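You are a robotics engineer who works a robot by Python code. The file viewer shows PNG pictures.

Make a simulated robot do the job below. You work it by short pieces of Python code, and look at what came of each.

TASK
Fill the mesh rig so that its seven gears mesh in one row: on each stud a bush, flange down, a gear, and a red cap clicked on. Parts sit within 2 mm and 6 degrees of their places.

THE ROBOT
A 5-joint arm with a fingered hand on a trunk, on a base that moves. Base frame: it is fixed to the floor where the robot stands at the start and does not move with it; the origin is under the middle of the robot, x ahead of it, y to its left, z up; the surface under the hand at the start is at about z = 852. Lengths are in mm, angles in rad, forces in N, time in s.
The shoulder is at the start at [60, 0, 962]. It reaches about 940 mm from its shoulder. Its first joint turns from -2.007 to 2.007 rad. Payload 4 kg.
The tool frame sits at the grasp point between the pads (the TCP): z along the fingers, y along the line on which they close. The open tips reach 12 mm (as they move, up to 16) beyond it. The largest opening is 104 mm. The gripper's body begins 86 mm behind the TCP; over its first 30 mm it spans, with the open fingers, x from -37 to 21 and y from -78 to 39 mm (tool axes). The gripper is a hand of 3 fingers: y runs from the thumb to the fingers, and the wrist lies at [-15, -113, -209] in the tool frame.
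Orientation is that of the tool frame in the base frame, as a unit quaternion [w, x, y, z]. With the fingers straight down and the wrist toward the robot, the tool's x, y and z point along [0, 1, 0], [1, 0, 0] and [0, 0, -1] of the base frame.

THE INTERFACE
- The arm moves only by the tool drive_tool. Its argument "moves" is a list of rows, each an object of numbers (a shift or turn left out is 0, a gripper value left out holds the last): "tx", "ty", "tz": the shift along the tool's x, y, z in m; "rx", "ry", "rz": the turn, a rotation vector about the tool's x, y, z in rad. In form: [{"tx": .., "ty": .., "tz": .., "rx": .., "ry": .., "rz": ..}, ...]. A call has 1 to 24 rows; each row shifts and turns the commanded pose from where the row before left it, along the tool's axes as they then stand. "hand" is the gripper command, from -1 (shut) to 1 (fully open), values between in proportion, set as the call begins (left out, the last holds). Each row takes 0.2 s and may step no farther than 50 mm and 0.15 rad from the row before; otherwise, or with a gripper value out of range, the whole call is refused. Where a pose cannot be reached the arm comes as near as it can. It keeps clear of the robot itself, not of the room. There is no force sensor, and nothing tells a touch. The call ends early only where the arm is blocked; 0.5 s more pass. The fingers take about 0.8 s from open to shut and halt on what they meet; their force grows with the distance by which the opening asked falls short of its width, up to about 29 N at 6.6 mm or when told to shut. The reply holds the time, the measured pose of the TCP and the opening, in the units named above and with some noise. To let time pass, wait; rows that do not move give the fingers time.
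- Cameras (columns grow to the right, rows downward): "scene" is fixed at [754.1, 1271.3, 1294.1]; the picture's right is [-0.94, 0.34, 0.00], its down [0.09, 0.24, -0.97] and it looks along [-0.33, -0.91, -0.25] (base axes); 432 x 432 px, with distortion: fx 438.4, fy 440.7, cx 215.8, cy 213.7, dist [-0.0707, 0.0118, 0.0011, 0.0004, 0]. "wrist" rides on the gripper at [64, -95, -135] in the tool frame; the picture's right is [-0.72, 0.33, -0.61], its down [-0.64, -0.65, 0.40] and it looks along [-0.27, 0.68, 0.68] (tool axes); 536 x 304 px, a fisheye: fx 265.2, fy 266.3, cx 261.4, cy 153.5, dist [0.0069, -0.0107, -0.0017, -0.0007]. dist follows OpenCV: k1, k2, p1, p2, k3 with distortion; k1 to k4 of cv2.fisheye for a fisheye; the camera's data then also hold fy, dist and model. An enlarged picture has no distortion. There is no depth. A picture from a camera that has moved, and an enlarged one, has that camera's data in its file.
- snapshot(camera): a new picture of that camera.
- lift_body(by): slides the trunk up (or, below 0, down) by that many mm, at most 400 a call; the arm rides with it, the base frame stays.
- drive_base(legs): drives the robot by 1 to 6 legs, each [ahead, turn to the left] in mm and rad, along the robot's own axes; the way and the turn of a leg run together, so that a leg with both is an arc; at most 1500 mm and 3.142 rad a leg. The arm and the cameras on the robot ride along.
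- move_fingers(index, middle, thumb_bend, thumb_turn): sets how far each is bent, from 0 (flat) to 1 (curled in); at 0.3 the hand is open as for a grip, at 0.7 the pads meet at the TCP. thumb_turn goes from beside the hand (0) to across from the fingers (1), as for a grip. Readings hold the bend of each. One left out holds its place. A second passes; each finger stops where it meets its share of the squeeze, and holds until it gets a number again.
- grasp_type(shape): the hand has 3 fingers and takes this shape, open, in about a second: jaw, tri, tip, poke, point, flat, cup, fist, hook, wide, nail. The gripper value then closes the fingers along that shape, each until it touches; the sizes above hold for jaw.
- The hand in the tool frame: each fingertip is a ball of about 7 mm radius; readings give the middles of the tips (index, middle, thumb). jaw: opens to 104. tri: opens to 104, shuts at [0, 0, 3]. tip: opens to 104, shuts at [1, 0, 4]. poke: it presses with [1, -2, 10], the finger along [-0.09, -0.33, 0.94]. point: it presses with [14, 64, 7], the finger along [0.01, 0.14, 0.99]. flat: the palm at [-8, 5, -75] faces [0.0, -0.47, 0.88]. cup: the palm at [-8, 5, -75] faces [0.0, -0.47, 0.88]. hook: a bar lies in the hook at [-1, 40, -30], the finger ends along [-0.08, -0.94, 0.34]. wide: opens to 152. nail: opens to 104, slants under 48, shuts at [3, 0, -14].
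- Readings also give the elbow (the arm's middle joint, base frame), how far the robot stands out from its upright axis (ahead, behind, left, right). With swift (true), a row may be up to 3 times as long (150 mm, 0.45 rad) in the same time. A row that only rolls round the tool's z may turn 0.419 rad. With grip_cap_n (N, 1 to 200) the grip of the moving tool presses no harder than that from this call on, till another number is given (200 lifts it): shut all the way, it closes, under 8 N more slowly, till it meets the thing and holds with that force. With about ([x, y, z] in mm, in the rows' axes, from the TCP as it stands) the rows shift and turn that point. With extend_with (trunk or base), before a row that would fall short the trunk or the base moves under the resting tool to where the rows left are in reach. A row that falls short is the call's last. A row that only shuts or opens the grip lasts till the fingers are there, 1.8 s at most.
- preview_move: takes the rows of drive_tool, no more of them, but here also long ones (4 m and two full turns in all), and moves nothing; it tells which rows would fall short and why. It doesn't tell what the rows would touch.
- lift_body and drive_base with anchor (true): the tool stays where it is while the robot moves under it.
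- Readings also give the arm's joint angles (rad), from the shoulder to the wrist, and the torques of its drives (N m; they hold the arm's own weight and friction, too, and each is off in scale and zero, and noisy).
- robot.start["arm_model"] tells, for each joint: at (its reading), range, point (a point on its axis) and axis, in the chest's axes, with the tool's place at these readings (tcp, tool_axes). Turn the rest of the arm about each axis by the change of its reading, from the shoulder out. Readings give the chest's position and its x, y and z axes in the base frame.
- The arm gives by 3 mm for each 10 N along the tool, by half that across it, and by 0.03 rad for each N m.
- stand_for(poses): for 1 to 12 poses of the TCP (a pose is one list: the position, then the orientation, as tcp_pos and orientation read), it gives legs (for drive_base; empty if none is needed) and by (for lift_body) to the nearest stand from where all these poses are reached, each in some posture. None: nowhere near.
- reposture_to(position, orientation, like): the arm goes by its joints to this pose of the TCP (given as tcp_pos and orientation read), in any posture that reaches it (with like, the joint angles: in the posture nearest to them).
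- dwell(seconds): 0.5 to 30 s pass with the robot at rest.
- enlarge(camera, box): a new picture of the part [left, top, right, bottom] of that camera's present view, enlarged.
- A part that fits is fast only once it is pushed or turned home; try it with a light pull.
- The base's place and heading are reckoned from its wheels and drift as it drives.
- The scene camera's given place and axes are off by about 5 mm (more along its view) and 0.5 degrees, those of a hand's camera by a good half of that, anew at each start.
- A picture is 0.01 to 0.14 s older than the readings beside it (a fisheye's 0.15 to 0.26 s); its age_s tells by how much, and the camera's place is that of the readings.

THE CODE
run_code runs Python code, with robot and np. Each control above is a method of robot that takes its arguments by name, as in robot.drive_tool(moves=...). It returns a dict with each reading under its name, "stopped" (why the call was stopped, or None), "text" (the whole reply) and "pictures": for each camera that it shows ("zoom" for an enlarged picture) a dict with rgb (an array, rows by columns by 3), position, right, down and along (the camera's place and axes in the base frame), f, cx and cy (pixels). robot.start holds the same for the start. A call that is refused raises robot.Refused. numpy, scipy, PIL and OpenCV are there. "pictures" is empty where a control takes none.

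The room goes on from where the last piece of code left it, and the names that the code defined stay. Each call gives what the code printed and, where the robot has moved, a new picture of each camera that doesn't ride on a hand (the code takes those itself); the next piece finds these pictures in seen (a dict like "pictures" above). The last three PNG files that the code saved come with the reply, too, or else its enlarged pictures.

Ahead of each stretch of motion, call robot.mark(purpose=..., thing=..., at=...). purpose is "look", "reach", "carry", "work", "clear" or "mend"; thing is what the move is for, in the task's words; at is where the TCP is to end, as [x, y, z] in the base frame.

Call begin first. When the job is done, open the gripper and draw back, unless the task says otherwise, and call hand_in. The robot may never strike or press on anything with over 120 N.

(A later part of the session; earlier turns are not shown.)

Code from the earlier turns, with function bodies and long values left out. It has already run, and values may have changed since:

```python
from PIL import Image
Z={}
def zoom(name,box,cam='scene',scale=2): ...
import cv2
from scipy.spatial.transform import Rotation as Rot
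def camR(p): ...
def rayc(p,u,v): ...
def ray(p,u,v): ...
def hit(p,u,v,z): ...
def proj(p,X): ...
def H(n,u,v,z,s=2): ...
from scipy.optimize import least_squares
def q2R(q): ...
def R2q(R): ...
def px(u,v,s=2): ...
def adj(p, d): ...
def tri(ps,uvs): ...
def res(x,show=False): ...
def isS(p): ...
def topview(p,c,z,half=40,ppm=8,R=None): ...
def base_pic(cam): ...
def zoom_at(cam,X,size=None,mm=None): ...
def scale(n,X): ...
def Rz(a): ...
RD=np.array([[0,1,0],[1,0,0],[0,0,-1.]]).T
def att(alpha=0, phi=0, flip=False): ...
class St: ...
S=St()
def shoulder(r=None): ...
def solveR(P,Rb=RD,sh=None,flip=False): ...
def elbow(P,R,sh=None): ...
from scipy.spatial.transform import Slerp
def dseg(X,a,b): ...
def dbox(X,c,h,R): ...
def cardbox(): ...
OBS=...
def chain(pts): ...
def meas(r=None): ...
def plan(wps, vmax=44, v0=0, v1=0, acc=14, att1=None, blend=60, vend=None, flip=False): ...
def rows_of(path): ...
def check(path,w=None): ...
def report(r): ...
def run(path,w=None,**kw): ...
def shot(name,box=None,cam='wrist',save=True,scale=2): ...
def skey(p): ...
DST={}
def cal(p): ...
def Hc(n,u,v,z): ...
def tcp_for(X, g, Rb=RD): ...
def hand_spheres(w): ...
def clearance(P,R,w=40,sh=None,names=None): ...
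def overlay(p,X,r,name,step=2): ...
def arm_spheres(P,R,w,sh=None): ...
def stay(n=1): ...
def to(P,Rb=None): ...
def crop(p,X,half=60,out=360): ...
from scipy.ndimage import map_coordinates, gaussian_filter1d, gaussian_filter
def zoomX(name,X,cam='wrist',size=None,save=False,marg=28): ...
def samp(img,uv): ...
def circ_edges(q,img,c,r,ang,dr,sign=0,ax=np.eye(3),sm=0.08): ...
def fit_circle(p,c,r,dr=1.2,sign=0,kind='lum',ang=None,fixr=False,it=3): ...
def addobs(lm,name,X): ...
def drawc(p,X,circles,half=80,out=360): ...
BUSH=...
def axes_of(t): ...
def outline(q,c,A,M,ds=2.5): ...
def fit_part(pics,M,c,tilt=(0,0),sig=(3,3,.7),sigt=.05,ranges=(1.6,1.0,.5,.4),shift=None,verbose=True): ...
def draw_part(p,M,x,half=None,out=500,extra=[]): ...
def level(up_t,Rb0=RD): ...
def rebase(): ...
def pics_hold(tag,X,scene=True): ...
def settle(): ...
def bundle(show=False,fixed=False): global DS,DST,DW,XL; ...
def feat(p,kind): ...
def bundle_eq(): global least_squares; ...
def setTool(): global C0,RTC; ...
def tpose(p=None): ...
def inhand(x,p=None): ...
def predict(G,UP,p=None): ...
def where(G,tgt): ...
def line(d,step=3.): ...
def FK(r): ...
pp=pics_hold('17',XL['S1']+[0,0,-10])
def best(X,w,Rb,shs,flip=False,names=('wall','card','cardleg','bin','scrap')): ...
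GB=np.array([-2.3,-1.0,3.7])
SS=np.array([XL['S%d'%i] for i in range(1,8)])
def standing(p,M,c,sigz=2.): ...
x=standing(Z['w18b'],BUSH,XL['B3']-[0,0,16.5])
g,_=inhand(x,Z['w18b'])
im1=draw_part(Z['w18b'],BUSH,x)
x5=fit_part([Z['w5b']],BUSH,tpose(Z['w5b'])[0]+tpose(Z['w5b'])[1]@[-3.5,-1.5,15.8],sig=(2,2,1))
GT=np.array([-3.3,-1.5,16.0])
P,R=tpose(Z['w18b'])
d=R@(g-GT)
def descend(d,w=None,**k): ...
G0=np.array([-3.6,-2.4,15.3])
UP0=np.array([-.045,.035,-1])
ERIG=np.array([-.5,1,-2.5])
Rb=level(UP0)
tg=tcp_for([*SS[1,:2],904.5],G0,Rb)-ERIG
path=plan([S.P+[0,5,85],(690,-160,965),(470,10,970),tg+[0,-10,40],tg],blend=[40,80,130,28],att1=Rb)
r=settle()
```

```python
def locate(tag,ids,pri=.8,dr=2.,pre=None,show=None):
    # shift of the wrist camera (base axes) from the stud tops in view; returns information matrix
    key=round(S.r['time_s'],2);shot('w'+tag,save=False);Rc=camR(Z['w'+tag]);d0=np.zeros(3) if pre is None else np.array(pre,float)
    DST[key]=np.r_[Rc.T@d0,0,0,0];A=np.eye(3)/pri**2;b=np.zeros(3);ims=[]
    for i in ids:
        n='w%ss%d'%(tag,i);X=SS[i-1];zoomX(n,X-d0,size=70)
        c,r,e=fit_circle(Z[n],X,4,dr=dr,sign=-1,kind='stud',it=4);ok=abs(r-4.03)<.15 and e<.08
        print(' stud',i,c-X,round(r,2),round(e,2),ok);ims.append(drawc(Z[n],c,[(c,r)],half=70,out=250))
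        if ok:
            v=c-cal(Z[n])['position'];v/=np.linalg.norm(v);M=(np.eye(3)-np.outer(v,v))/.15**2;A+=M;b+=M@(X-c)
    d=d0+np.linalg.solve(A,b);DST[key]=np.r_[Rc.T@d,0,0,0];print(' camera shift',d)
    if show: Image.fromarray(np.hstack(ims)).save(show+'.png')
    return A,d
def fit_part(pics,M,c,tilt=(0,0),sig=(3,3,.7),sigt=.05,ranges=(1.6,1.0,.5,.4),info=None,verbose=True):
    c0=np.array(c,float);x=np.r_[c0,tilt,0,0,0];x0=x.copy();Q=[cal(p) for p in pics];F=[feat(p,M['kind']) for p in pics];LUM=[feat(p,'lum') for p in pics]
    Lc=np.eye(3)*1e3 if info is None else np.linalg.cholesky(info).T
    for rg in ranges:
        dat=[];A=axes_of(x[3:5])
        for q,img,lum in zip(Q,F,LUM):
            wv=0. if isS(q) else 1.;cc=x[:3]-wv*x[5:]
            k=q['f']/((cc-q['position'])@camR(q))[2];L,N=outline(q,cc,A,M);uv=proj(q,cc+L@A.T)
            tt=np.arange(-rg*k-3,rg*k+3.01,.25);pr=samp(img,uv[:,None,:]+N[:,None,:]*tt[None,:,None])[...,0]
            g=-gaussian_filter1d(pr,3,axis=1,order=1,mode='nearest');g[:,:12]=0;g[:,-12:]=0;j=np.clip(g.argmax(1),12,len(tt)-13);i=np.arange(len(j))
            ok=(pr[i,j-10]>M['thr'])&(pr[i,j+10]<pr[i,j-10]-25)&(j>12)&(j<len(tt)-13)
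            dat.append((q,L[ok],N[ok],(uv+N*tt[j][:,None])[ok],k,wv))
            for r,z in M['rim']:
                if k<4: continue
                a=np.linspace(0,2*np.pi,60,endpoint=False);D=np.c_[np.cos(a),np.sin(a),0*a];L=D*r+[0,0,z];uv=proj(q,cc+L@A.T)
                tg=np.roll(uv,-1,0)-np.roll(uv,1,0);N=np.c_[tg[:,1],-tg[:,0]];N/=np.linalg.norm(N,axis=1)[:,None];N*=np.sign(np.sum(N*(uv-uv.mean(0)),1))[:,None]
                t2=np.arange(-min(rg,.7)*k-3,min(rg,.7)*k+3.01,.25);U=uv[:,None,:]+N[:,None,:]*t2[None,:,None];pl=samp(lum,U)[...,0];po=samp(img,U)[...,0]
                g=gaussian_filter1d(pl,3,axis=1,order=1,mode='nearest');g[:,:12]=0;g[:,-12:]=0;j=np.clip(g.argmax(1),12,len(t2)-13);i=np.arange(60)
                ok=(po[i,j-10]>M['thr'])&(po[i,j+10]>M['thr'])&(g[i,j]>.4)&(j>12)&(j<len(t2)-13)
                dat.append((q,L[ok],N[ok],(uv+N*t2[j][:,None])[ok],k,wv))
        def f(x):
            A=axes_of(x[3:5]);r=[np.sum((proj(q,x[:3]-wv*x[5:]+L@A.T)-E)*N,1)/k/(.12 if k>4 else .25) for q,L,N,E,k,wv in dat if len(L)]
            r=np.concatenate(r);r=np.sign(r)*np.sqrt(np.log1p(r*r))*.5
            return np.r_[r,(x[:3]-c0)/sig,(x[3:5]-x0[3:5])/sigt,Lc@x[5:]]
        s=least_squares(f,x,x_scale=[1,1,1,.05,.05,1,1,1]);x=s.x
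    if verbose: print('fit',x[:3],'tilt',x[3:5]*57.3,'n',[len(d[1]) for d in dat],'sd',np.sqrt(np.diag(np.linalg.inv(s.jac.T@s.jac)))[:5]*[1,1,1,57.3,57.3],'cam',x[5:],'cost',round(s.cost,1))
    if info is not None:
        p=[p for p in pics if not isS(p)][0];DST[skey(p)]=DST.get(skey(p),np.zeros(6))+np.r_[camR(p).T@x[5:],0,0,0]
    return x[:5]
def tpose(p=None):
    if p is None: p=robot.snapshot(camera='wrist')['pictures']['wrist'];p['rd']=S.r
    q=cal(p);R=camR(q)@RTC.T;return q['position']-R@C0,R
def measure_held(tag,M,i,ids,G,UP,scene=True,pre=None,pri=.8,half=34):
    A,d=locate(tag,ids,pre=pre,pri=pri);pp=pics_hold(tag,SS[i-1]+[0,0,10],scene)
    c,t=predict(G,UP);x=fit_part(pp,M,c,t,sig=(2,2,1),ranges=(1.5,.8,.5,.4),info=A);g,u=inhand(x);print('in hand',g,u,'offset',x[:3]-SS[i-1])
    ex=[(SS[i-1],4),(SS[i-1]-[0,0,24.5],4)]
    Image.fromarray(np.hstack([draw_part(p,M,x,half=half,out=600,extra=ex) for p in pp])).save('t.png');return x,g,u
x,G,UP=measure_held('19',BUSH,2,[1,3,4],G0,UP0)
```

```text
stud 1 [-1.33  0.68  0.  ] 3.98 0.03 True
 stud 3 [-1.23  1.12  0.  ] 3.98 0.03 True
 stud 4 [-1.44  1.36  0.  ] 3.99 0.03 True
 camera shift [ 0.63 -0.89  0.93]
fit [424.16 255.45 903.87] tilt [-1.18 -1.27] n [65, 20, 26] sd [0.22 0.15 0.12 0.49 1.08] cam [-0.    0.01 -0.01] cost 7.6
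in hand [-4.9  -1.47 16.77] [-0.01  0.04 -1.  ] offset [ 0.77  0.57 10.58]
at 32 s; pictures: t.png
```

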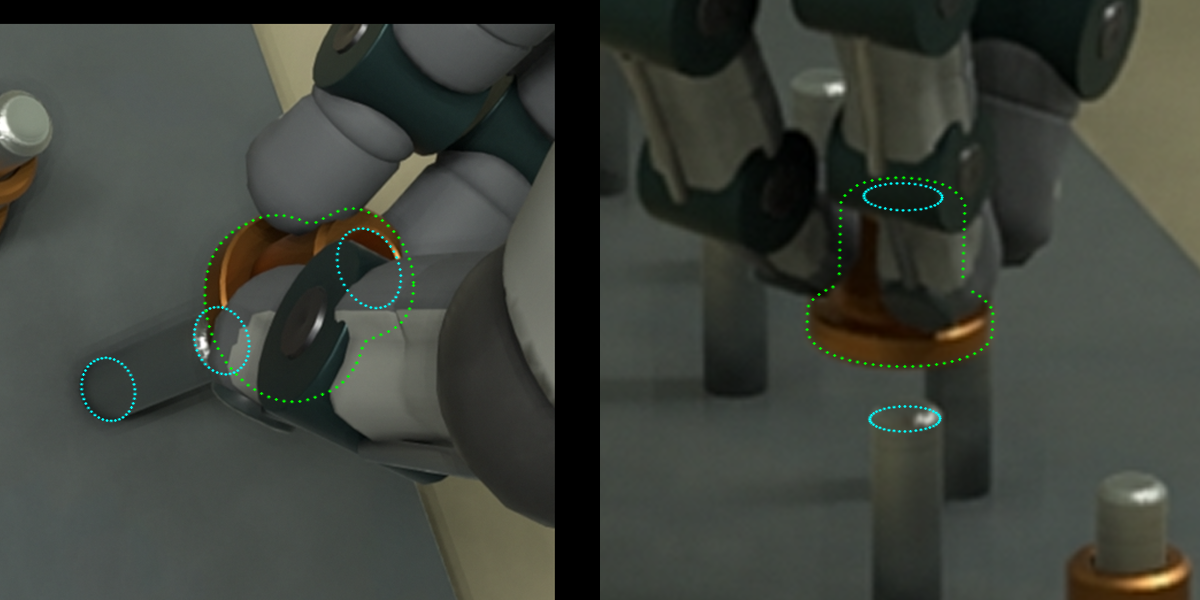

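```python
PLATE=868.8
def aim(x,G,UP,tgt,k=1.):
    # command pose that puts the held part's base at tgt, upright; from the present measurement
    P,R=tpose();Re=R@S.R.T
    upc=S.R.T@(R@UP);Rb=level(upc,S.Rb) if k else S.Rb
    if 0<k<1: Rb=Slerp([0,1],Rot.from_matrix([S.Rb,Rb]))(k).as_matrix()
    part=P+R@G;Pn=S.P+(np.array(tgt)-part)
    for _ in range(3): Pn=S.P+(np.array(tgt)-part)+(S.R-solveR(Pn,Rb))@G
    return Pn,Rb
def blob(kind='orange',thr=60,box=(210,160,300,250)):
    p=robot.enlarge(camera='wrist',box=list(box))['pictures']['zoom'];m=feat(p,kind)[...,0]>thr;ys,xs=np.nonzero(m);return np.array([xs.mean(),ys.mean()])/p['f']*180,m.sum()
def enter(x,G,UP,i,depth=6,bias=(0,0),k=1.):
    top=SS[i-1]+[bias[0],bias[1],1.2];P1,Rb=aim(x,G,UP,top,k);dz=S.P[2]-P1[2]
    path=[]
    for h in ([dz*.6] if dz>7 else [])+[min(3.,dz),1.,-1,-3.2,-depth]: path+=to(P1+[0,0,h],Rb)
    return run(path)
b0=blob();r=enter(x,G,UP,2,bias=(-.2,0));b1=blob();print(b0,b1,r['fingertips'])
assert np.linalg.norm(b1[0]-b0[0])<1.5
def slide(dz): 
    n=max(2,int(np.ceil(dz/5.5)));P=S.P.copy();return run([to(P-[0,0,dz*(1-(1-(k+1)/n)**1.5)])[0] for k in range(n)])
slide(894.5-6-PLATE-1.3)
robot.mark(purpose='clear',thing='bush',at=list(S.P+[0,0,40]))
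r=run(stay(1),w=30)
pp=pics_hold('20',SS[1]+[0,0,-10]);Image.fromarray(np.hstack([cv2.resize(p['rgb'],(536,536)) for p in pp])).save('t.png')
```

```text
t 33.5 tcp [422.  259.6 904.9] err [-0.38  1.99 -2.07] rot [0.07 0.04 0.05] w 4.2 stop None
(array([26.16, 28.47]), np.int64(5853)) (array([22.52, 26.55]), np.int64(6831)) [[6.2, 7.0, 3.9], [-11.6, 8.5, 4.8], [1.2, -12.4, 3.3]]
Traceback (most recent call last):
  File "code50", line 19, in <module>
    assert np.linalg.norm(b1[0]-b0[0])<1.5
           ^^^^^^^^^^^^^^^^^^^^^^^^^^^^^^^
AssertionError
at 34 s; pictures: scene, 153_zoom.png, 156_zoom.png
```

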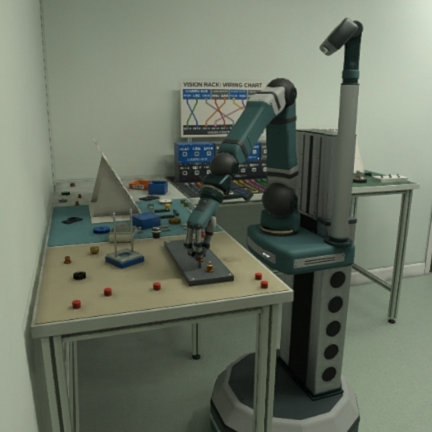

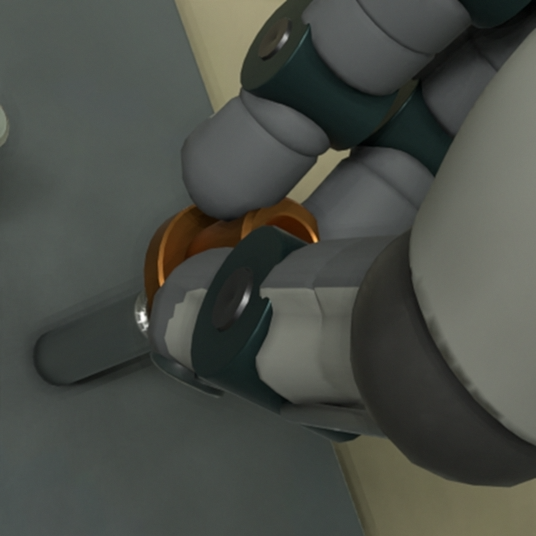

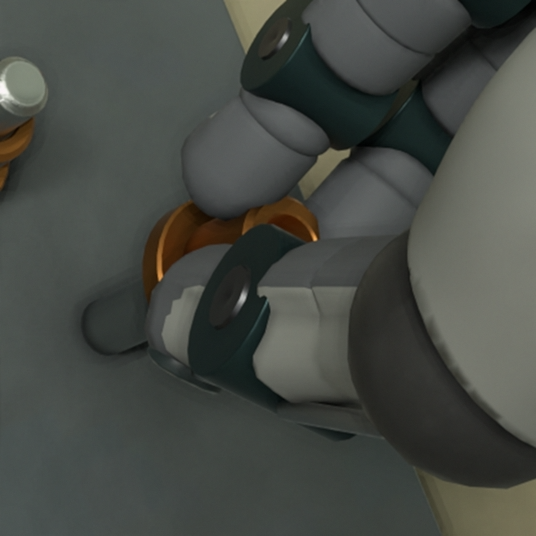

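```python
def slide(dz): 
    n=max(2,int(np.ceil(dz/5.5)));P=S.P.copy();return run([to(P-[0,0,dz*(1-(1-(k+1)/n)**1.5)])[0] for k in range(n)])
slide(894.5-6-PLATE-1.3)
robot.mark(purpose='clear',thing='bush',at=list(S.P+[0,0,40]))
r=run(stay(1),w=30)
pp=pics_hold('20',SS[1]+[0,0,-10]);Image.fromarray(np.hstack([cv2.resize(p['rgb'],(536,536)) for p in pp])).save('t.png')
```

```text
t 34.8 tcp [423.2 258.4 888. ] err [ 0.82  0.79 -0.57] rot [ 0.02 -0.06  0.05] w 4.3 stop None
t 36.1 tcp [422.3 258.7 886.9] err [-0.08  1.09 -1.67] rot [ 0.12 -0.11  0.05] w 30.9 stop None
at 36 s; pictures: scene, t.png
```

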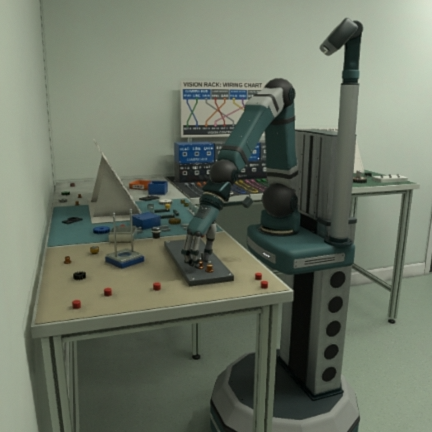

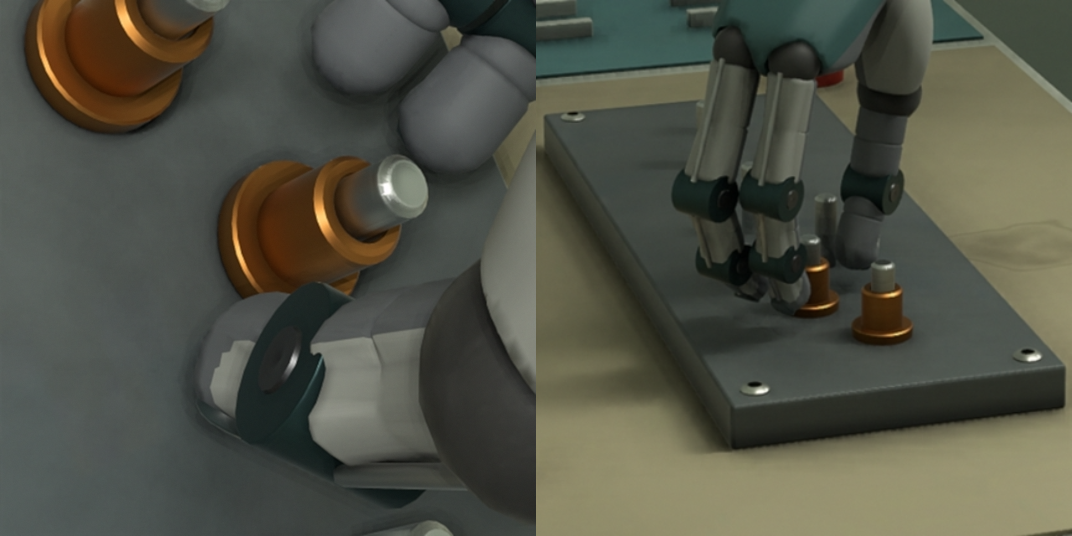

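```python
Rb=att(np.radians(22));GC=np.array([-2.8,-17,-2.])
tg=tcp_for([*XL['B1n'][:2],865+42],GC,Rb);Pg=tcp_for([*XL['B1n'][:2],865],GC,Rb)
print(tg,{k:round(v) for k,v in clearance(Pg,solveR(Pg,Rb),14).items() if v<60})
path=plan([S.P+[0,0,75],(640,250,975),tg+[-8,30,45],tg],blend=[40,120,35],att1=Rb);print(len(path),check(path,30))
print(robot.preview_move(moves=rows_of(path[:24]))['text'])
```

```text
[758.87  70.41 898.78] {'wall': -16}
15 {'wall': -16, 'rig': 12, 'reach': -1}
every row is in reach
fingertips at the last pose, as now bent (base frame): [[777.0, 80.0, 885.0], [777.0, 62.0, 886.0], [734.0, 69.0, 904.0]]
at 36 s; pictures: scene
```

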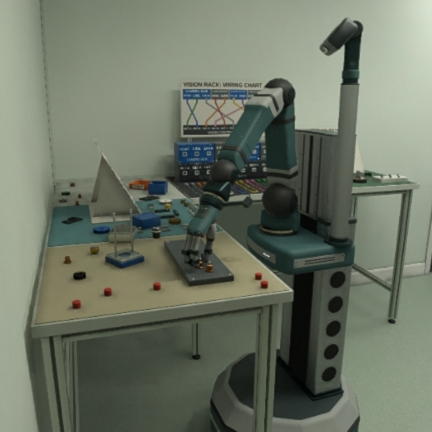

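```python
def tool_yz(n,uv,x0,rd=None):
    p=cal(Z[n]);P,R=meas(rd or Z[n]['rd']);o=R.T@(p['position']-P);d=R.T@ray(p,*px(*uv));return o+d*(x0-o[0])/d[0]
for n,pts in [('s3',[(234,403),(192,362),(160,266),(178,85),(459,376),(492,305),(500,165)]),('s8',[(253,470),(210,434),(170,345),(182,168),(436,446),(470,383),(485,250)]),('s9',[(298,466),(256,425),(211,340),(172,163),(394,449),(426,383),(453,252)])]:
    print(n,[tool_yz(n,uv,x0)[1:] for uv,x0 in zip(pts,(6,14,15,9,0,8,0))],Z[n]['rd']['fingertips'][0],Z[n]['rd']['fingertips'][2])
Z['m']['rd']=robot.start
print([tool_yz('m',uv,x0)[1:] for uv,x0 in zip([(211,766),(210,714),(228,634),(275,480),(579,771),(541,698),(510,580)],(6,14,15,9,0,8,0))])
print('middle PIP',tool_yz('s3',(107,252),-5),tool_yz('s9',(165,333),-5),'cam',[tool_yz('s6',uv,68) for uv in[(530,350),(578,295),(545,265),(493,317)]],'back',[tool_yz('s6',uv,-8) for uv in[(138,460),(240,368),(325,290),(327,255),(378,200)]])
```

```text
s3 [array([24.43,  2.97]), array([ 32.4 , -10.58]), array([ 37.44, -35.4 ]), array([ 30.11, -78.25]), array([-27.84,   2.32]), array([-37.21, -17.61]), array([-41.39, -50.92])] [5.2, 26.6, 4.8] [-0.2, -27.6, 3.3]
s8 [array([21.16,  1.5 ]), array([ 29.41, -11.39]), array([ 36.63, -35.75]), array([ 30.63, -79.87]), array([-23.  ,   0.17]), array([-33.49, -18.74]), array([-39.02, -51.58])] [5.5, 21.9, 4.3] [-0.2, -23.3, 3.0]
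s9 [array([8.01, 3.46]), array([ 16.02, -10.75]), array([ 24.61, -34.14]), array([ 30.63, -78.99]), array([-14.87,   2.51]), array([-24.99, -17.2 ]), array([-33.38, -49.24])] [5.8, 8.6, 3.7] [0.4, -14.8, 2.9]
[array([57.74,  3.  ]), array([ 52.3, -12.6]), array([ 44.13, -35.87]), array([ 29.11, -79.97]), array([-59.25,   2.4 ]), array([-52.19, -18.79]), array([-40.07, -52.14])]
middle PIP [ -5.    51.01 -34.38] [ -5.    38.49 -30.72] cam [array([  68.  , -102.61, -132.37]), array([  68.  , -120.25, -151.33]), array([  68.  , -109.59, -162.65]), array([  68.  ,  -90.75, -144.93])] back [array([ -8.  ,  37.65, -83.27]), array([  -8.  ,   -0.45, -115.72]), array([  -8.  ,  -32.34, -143.36]), array([  -8.  ,  -34.02, -156.38]), array([  -8.  ,  -53.38, -176.03])]
at 36 s; pictures: none, as the robot has not moved
```

```python
def finger_pts(yt,mid=False):
    # yt: tip y (mm); below 7 the finger curls
    if not mid: T_=[(-9,(21,-35),(5,-15.8),-8),(8,(24.6,-34.1),(16,-10.7),3.6),(25,(37.4,-35.4),(32.4,-10.6),4.3),(59,(44,-36),(52.3,-12.6),3)]
    else: T_=[(-9,(33,-31),(8,-14),-8),(8,(38.5,-31),(20,-8),4.2),(25,(51,-34),(38,-9),4.4),(59,(60,-37),(59,-12),3.5)]
    ys=[t[0] for t in T_];g=lambda f:np.interp(yt,ys,[f(t) for t in T_])
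    return (g(lambda t:t[1][0]),g(lambda t:t[1][1])),(g(lambda t:t[2][0]),g(lambda t:t[2][1])),(yt,g(lambda t:t[3]))
_HS={}
def hand_spheres(w):
    key=tuple(w) if hasattr(w,'__len__') else w
    if key in _HS: return _HS[key]
    yf,yt=w if hasattr(w,'__len__') else (w/2+7.5,-w/2-8.5)
    s=[]
    for xt,xb,mid in((6,9,False),(-11,-15,True)):
        pip,dip,tip=finger_pts(yf,mid)
        s+=chain([((xt,*tip),7.5),((xt+(xb-xt)*.2,*dip),9),((xt+(xb-xt)*.5,*pip),10),((xb,30.5+2*mid,-79),10)])
    g=lambda v:np.interp(-yt,[14,27,59,90],v)
    s+=chain([((0,yt,3),7.8),((0,g([-25,-37,-52,-70]),-18),10),((0,g([-33,-41,-40,-48]),-51),12),((-2,-30,-74),18),((-3,-21,-92),15)])
    for x in(-18,2): s+=chain([((x,24,-84),14),((x,-50,-131),23)])
    s+=chain([((-15,-65,-145),34),((-15,-87,-175),33),((-15,-113,-209),39)])
    s+=chain([((67,-103,-144),14),((69,-109,-151),14)])
    _HS[key]=np.array(s);return _HS[key]
def clr(P,R,w,lim=45,**k): return {n:round(v) for n,v in clearance(P,R,w,**k).items() if v<lim}
for al,g,w in [(0,GB,30),(4,GB,30),(8,(-2.8,-8,1.5),(3,-35)),(12,(-2.8,-12,.5),(-1,-38))]:
    Rb=att(np.radians(al));Pg=tcp_for([*XL['B1n'][:2],865],g,Rb);print(al,clr(Pg,solveR(Pg,Rb),w),clr(Pg+[6,0,0],solveR(Pg,Rb),w))
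```

```text
0 {'wall': 20, 'rods': 10} {'wall': 14, 'rods': 15}
4 {'wall': 18, 'rods': 22} {'wall': 12, 'rods': 27}
8 {'wall': 19, 'rods': 38} {'wall': 13, 'rods': 43}
12 {'wall': 10} {'wall': 4}
at 36 s; pictures: none, as the robot has not moved
```

```python
Rb=att(np.radians(11));GC=np.array([-3.3,-12,.5])
Pg=tcp_for([*XL['B1n'][:2],865],GC,Rb);tg=Pg+[-8,0,30]
robot.mark(purpose='reach',thing='bush',at=list(Pg))
path=plan([S.P+[0,0,75],(620,250,975),tg+[-8,30,50],tg],blend=[40,120,35],att1=Rb);print(len(path),check(path,30))
assert min(check(path,30).values())>8
run(path)
r=robot.move_fingers(index=.735,middle=.735,thumb_bend=.47);report(r);print(r['bend'],r['fingertips'])
shot('w21',save=False);zoomX('w21b',XL['B1n'],save=True);zoomX('s21',XL['B1n']+[0,0,40],'scene',save=True)
```

```text
14 {'wall': 12, 'rig': 11}
t 39.4 tcp [749.6  70.5 892.4] err [ 1.9  -0.17 -0.8 ] rot [ 0.19 -0.03 -0.1 ] w 30.7 stop None
t 40.7 tcp [749.5  69.7 892.5] err [ 1.8  -0.97 -0.7 ] rot [ 0.11 -0.12 -0.09] w 28.3 stop None
[0.71, 0.72, 0.51, 1.0] [[6.3, 5.1, 1.3], [-9.8, 4.1, -0.4], [-2.4, -37.2, 2.7]]
at 41 s; pictures: scene, w21b.png, s21.png
```

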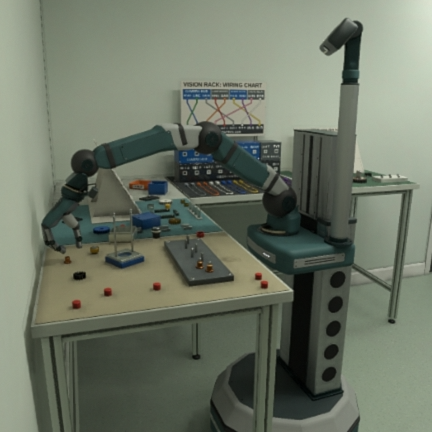

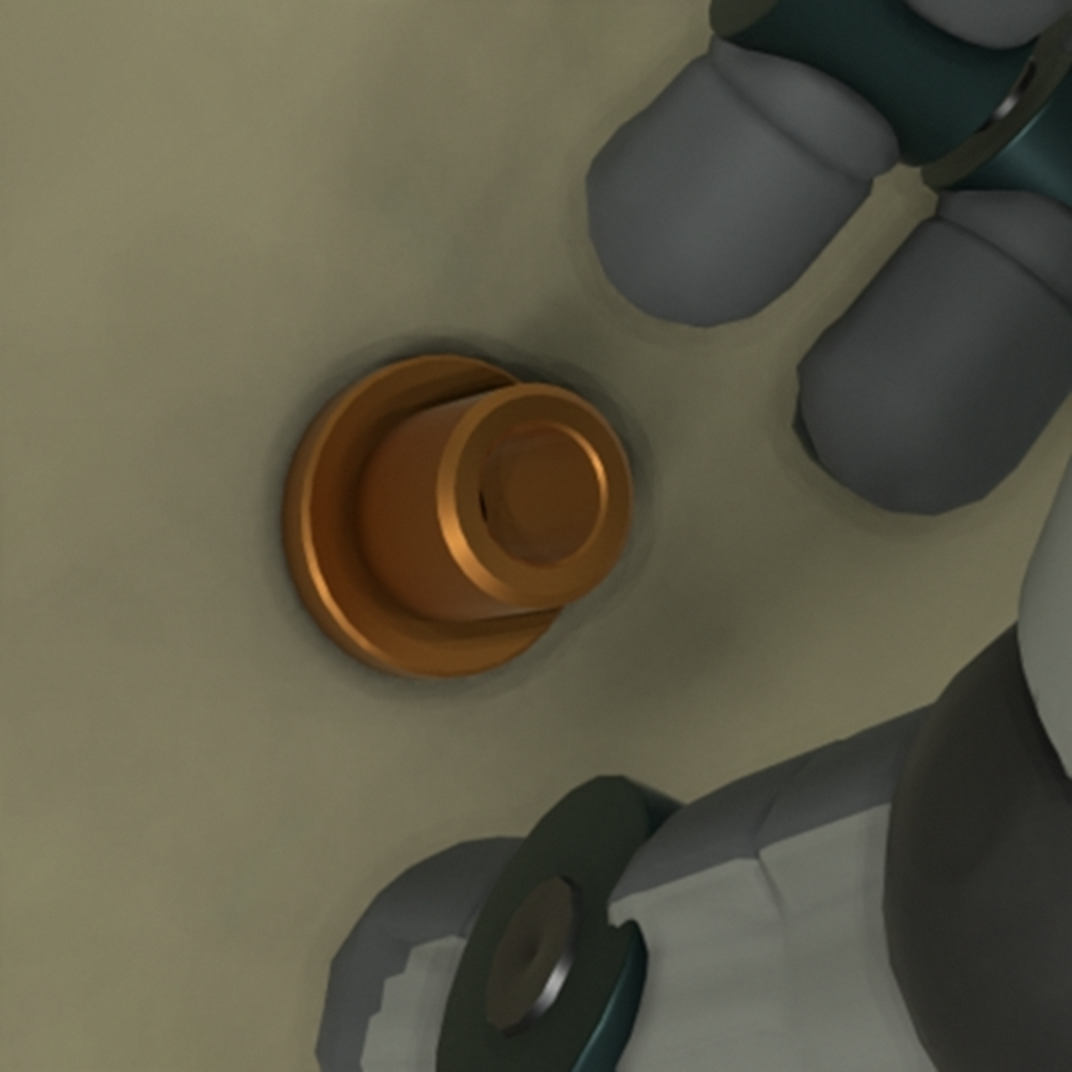

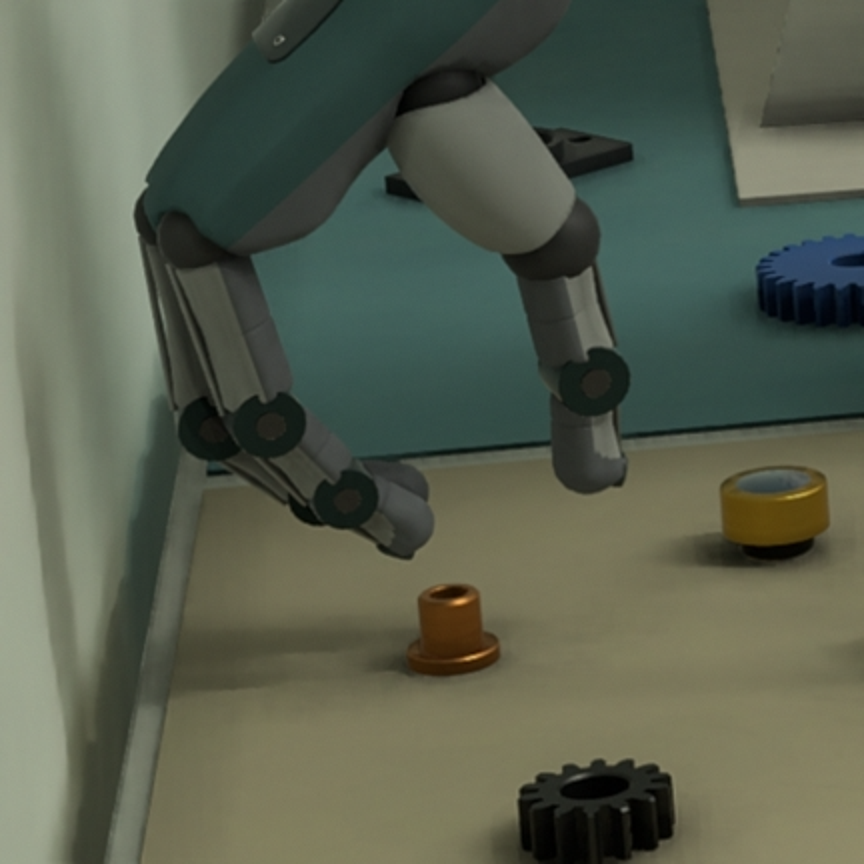

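```python
r=settle();print(r['bend'],r['fingertips'])
shot('w22',save=False);zoomX('w22b',XL['B1n'])
x=standing(Z['w22b'],BUSH,XL['B1n']-[0,0,16.5]);g,u=inhand(x,Z['w22b']);print(g,u)
P,R=tpose(Z['w22b'])
for t in r['fingertips']: print(P+R@np.array(t)-x[:3])
zoomX('s22',XL['B1n']+[0,0,40],'scene');X,rr=arm_spheres(*meas(),(4.5,-37));overlay(Z['s22'],X,rr,'t')
```

```text
t 41.2 tcp [749.5  69.7 892.5] err [ 1.8  -0.97 -0.7 ] rot [ 0.11 -0.12 -0.09] w 24.7 stop None
[0.73, 0.73, 0.54, 1.0] [[4.4, 0.3, -0.9], [-10.1, 1.1, -0.6], [-2.5, -37.7, 2.9]]
fit [744.62  67.14 852.77] tilt [-0.03 -0.03] n [200, 48] sd [0.14 0.13 0.4  0.11 0.11] cam [-0. -0.  0.] cost 20.0
[-2.61  2.41 39.29] [ 0.   -0.19 -0.98]
[ 4.89  7.39 39.87]
[ 6.74 -7.01 39.42]
[-32.5   -2.43  43.24]
at 41 s; pictures: scene, t.png
```

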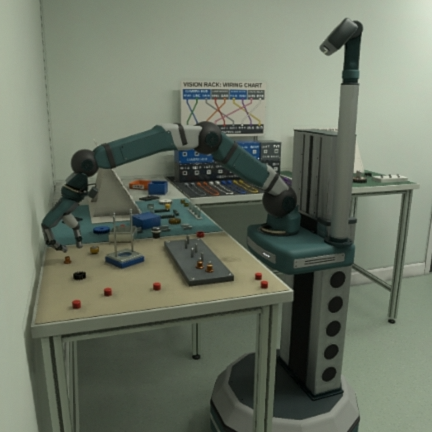

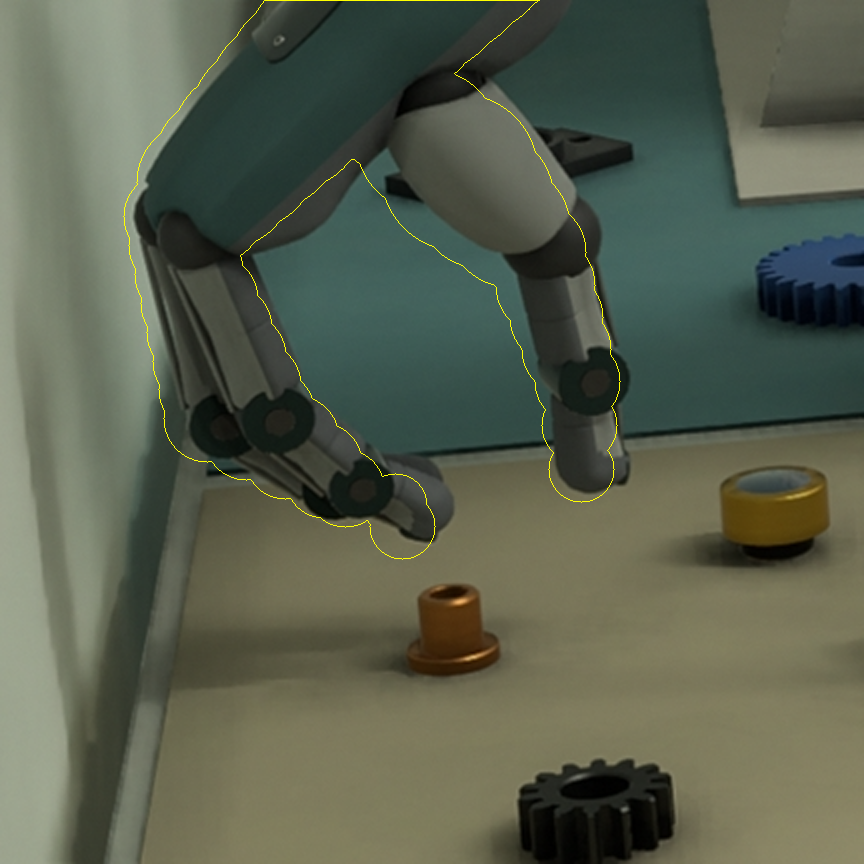

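```python
S.w=(0,-38);d=np.array([7.8,1.2,-27.6]);print(clr(meas()[0]+d,S.R,S.w))
descend(d)
shot('w23',save=False);a=shot('w23b',[205,175,295,265],save=False)
r=robot.move_fingers(thumb_bend=.7);report(r);print(r['bend'],r['fingertips'])
r=settle();print(r['bend'],r['fingertips'])
shot('w24',save=False);b=shot('w24b',[205,175,295,265],save=False);c=zoomX('s24',XL['B1n']+[0,0,20],'scene')
Image.fromarray(np.hstack([a['rgb'],b['rgb'],crop(c,XL['B1n'],70,536)])).save('t.png')
```

```text
{'wall': 10}
t 42.4 tcp [754.4  73.1 865.4] err [-1.1   1.23 -0.2 ] rot [ 0.19 -0.03 -0.15] w 24.9 stop None
t 43.7 tcp [754.2  73.1 865.9] err [-1.3   1.23  0.3 ] rot [ 0.19 -0.03 -0.15] w 8.7 stop None
[0.73, 0.73, 0.69, 1.0] [[5.7, 1.3, -0.2], [-10.0, 1.6, -0.5], [-0.9, -20.9, 5.7]]
t 44.2 tcp [753.8  70.7 865.9] err [-1.7  -1.17  0.3 ] rot [ 0.19 -0.19 -0.15] w 6.4 stop None
[0.72, 0.73, 0.7, 1.0] [[5.2, 0.6, 0.9], [-11.2, 2.3, -1.1], [-0.7, -19.0, 5.4]]
at 44 s; pictures: scene, t.png
```

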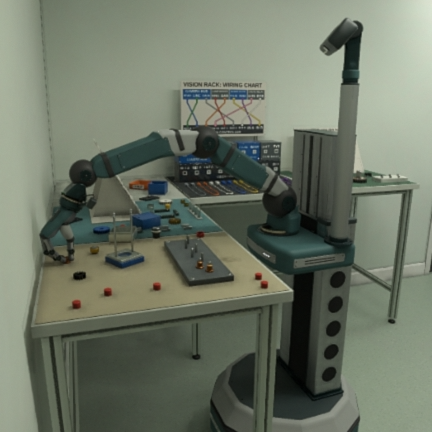

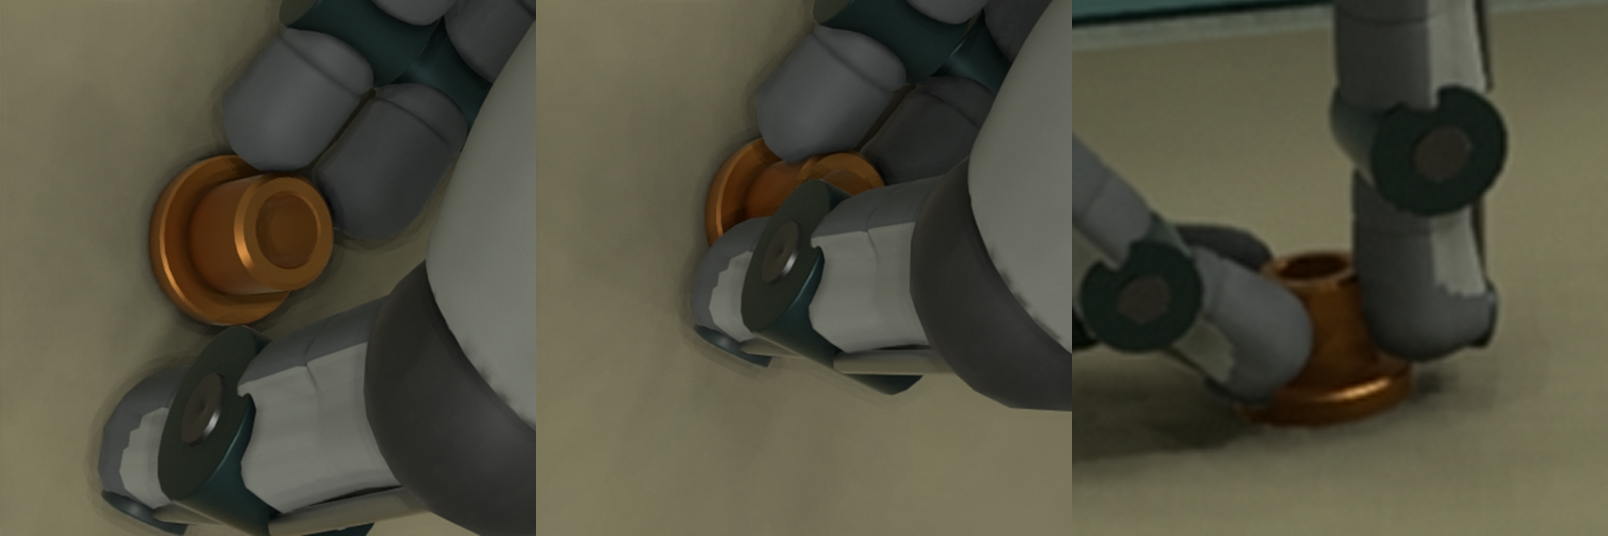

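```python
P,R=tpose(Z['w24b']);x=fit_part([Z['w24b'],Z['s24']],BUSH,P+R@[-3,-8.5,13.5],sig=(2,2,1),sigt=.1,info=np.eye(3)/.8**2);G,UP=inhand(x,Z['w24b']);print(G,UP)
S.w=(1,-20)
Rb=level(UP,S.Rb);tg=tcp_for([*SS[2,:2],904.5],G,Rb)-[-.5,1.5,-2]
robot.mark(purpose='carry',thing='bush',at=list(tg-[0,0,35]))
path=plan([S.P+[-6,5,70],(620,250,975),tg+[15,5,45],tg],blend=[35,120,30],att1=Rb);print(len(path),check(path),Rot.from_matrix(RD.T@Rb).as_rotvec()*57.3)
assert min(check(path).values())>7
run(path);r=settle();print(r['fingertips'])
x,G,UP=measure_held('25',BUSH,3,[1,2,4,5],G,UP)
```

```text
fit [746.33  66.67 853.  ] tilt [3.62 3.47] n [85, 14, 25] sd [0.43 0.74 0.31 0.81 1.08] cam [-0.26  0.3  -0.53] cost 6.7
[-3.82 -7.31 12.91] [-0.07 -0.13 -0.99]
15 {'wall': 12, 'rig': 18} [ 7.66 -3.75  0.36]
t 47.7 tcp [408.1 225.5 918.3] err [-1.17  0.72  0.26] rot [ 0.14  0.2  -0.11] w 4.9 stop None
t 48.2 tcp [408.1 225.6 918.1] err [-1.17  0.82  0.06] rot [ 0.14  0.2  -0.11] w 4.9 stop None
[[6.2, 0.4, 0.9], [-12.4, 2.2, -1.4], [-0.7, -18.8, 5.3]]
 stud 1 [1.28 1.71 0.  ] 3.99 0.04 True
 stud 2 [1.3  1.84 0.  ] 4.0 0.03 True
 stud 4 [1.49 1.81 0.  ] 4.03 0.03 True
 stud 5 [1.48 1.73 0.  ] 4.0 0.04 True
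 camera shift [-1.36 -1.78 -0.02]
fit [404.11 216.44 904.91] tilt [-1.01  0.37] n [66, 11, 26] sd [0.2  0.13 0.13 0.53 1.2 ] cam [-0.01  0.    0.01] cost 3.6
in hand [-4.3  -6.71 12.89] [-0.05 -0.12 -0.99] offset [-0.45 -0.68 11.63]
at 48 s; pictures: scene, t.png
```

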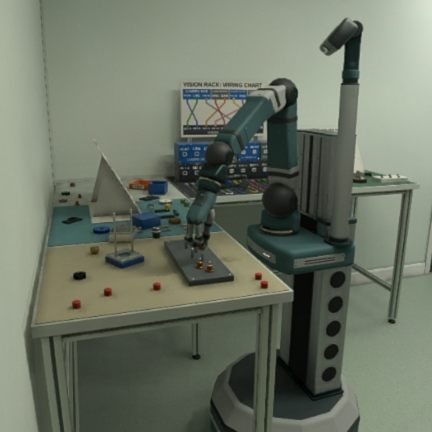

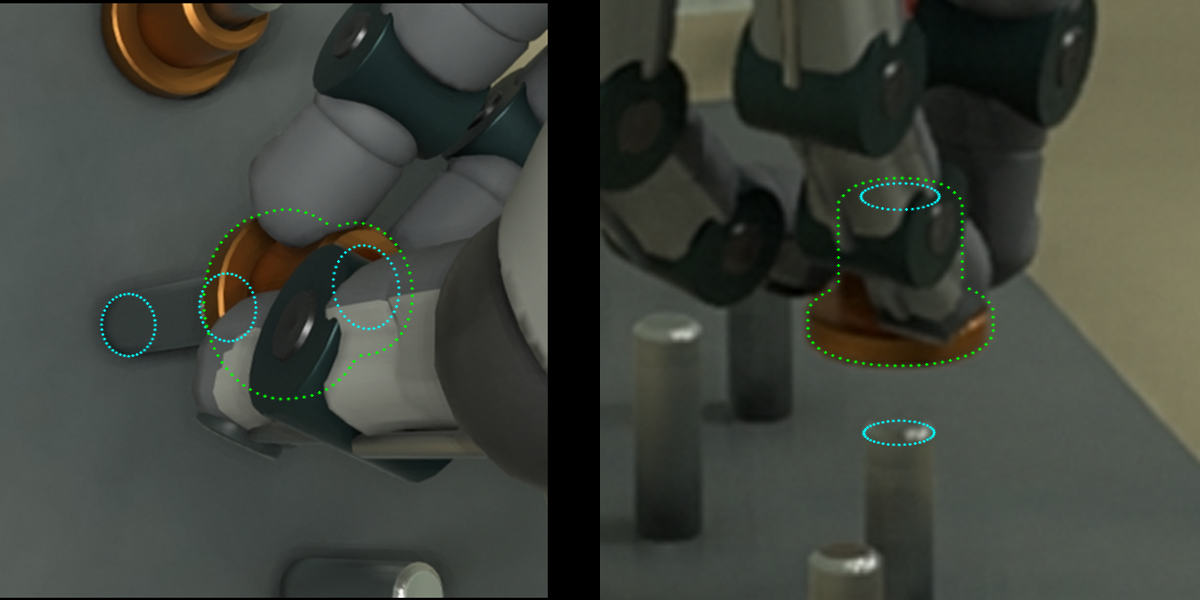

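```python
def held_now(M,G,UP,tag):
    shot('w'+tag,save=False);p=shot('w'+tag+'b',[196,166,286,256],save=False);c,t=predict(G,UP,p)
    x=fit_part([p],M,c,t,sig=(2,2,.7),ranges=(1.5,.8,.5,.4),verbose=False);g,u=inhand(x,p);q=cal(p);v=x[:3]-q['position'];v/=np.linalg.norm(v);e=x[:3]-c;e-=v*(e@v)
    k=q['f']/180;m=feat(p,M['kind'])[...,0]>M['thr'];print('slip',g-G,round(float(np.linalg.norm(e)),2),'up',u);return np.linalg.norm(e)
P1,Rb=aim(x,G,UP,[*SS[2,:2],PLATE+8]);X,rr=arm_spheres(P1,solveR(P1,Rb),(20,-21));print([round(float(np.min(dseg(X,(s[0],s[1],868),(s[0],s[1],891))-4-rr))) for s in SS])
r=enter(x,G,UP,3,bias=(-.1,0));e=held_now(BUSH,G,UP,'26')
assert e<1.2
slide(894.5-6-PLATE-8.5)
robot.mark(purpose='clear',thing='bush',at=list(S.P+[0,0,40]))
r=run(stay(1),w=26);print(r['fingertips'],r['shape'])
pp=pics_hold('27',SS[2]+[0,0,-10]);Image.fromarray(np.hstack([cv2.resize(p['rgb'],(536,536)) for p in pp])).save('t.png')
```

```text
[31, -2, 1, 34, 58, 100, 134]
t 49.7 tcp [408.8 226.8 900.6] err [-0.93  1.62 -1.19] rot [-0.02  0.22  0.09] w 4.9 stop None
slip [-0.03 -0.64 -0.04] 0.55 up [-0.06 -0.07 -1.  ]
t 50.7 tcp [409.6 226.2 889.7] err [-0.13  1.02 -0.89] rot [-0.12  0.    0.  ] w 4.9 stop None
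t 52.2 tcp [409.7 225.1 889.2] err [-0.03 -0.08 -1.39] rot [ 0.08  0.15 -0.12] w 27.4 stop None
[[6.0, 20.6, 3.7], [-11.0, 19.7, 3.7], [-0.2, -20.9, 3.2]] jaw
at 52 s; pictures: scene, t.png
```

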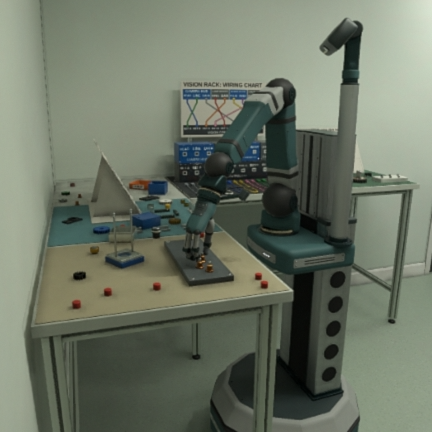

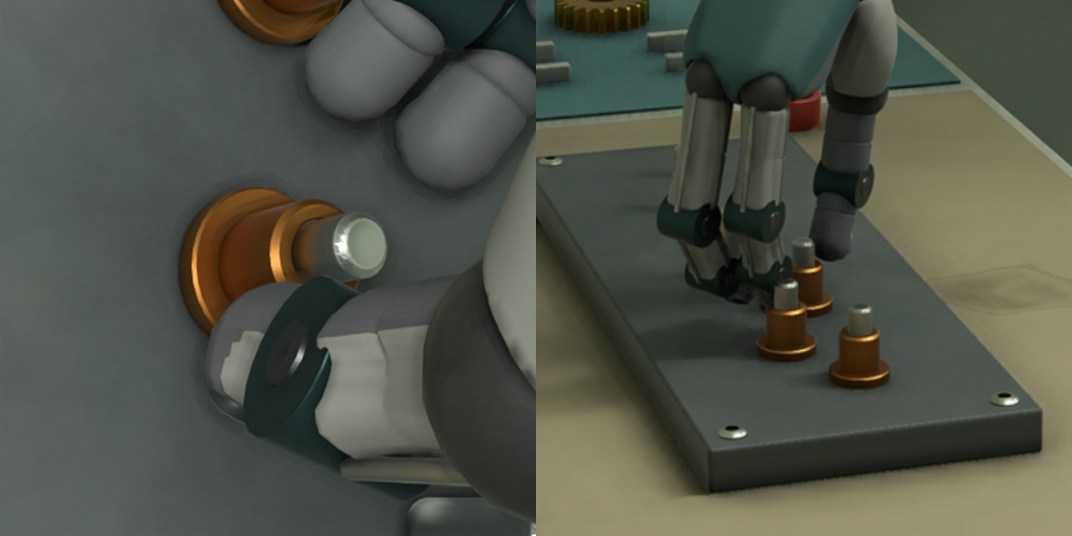

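```python
XB=tri([cal(Z['b']),cal(Z['s3'])],[px(316,456),px(537,809)]);XB=Hc('s3',537,809,864.7);print(XB)
GG=np.array([-3.3,-1.2,3.7]);Rb=att(np.radians(0))
Pg=tcp_for([*XB[:2],861.5],GG,Rb);tg=Pg+[0,0,30];print(clr(Pg,solveR(Pg,Rb),46))
for al in(2,4):
    Rb_=att(np.radians(al));print(al,clr(Pg,solveR(Pg,Rb_),46))
path=plan([S.P+[0,0,70],(620,255,975),tg+[-5,15,45],tg],blend=[35,100,35],att1=Rb);print(len(path),check(path,46))
```

```text
[718.24 185.1  864.7 ]
{'rods': 20}
2 {'rods': 25}
4 {'rods': 30}
13 {'rods': 36, 'rig': -1}
at 52 s; pictures: none, as the robot has not moved
```

```python
run(to(S.P+[-.5,-1,8])+to(S.P+[-1,-2,26]))
robot.mark(purpose='reach',thing='black gear',at=list(Pg))
path=plan([S.P+[20,5,50],(620,255,975),tg+[-5,15,45],tg],blend=[35,100,35],att1=Rb);print(len(path),check(path,46))
run(path,w=48);settle()
shot('w28',save=False);zoomX('w28b',XB,save=True);zoomX('s28',XB+[0,0,20],'scene',save=True)
Image.fromarray(topview(cal(Z['w28b']),XB,864.7,22,16)).save('t.png')
```

```text
t 53.1 tcp [408.5 223.1 912.4] err [-0.23 -0.08 -4.19] rot [-0.12  0.    0.13] w 28.0 stop None
12 {'rods': 36, 'rig': 18}
t 55.9 tcp [718.7 189.4 892.7] err [ 0.13  0.81 -2.5 ] rot [ 0.27 -0.21 -0.14] w 47.9 stop None
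t 56.4 tcp [718.6 189.1 892.8] err [ 0.03  0.51 -2.4 ] rot [ 0.11 -0.23 -0.14] w 47.9 stop None
at 56 s; pictures: scene, w28b.png, s28.png, t.png
```

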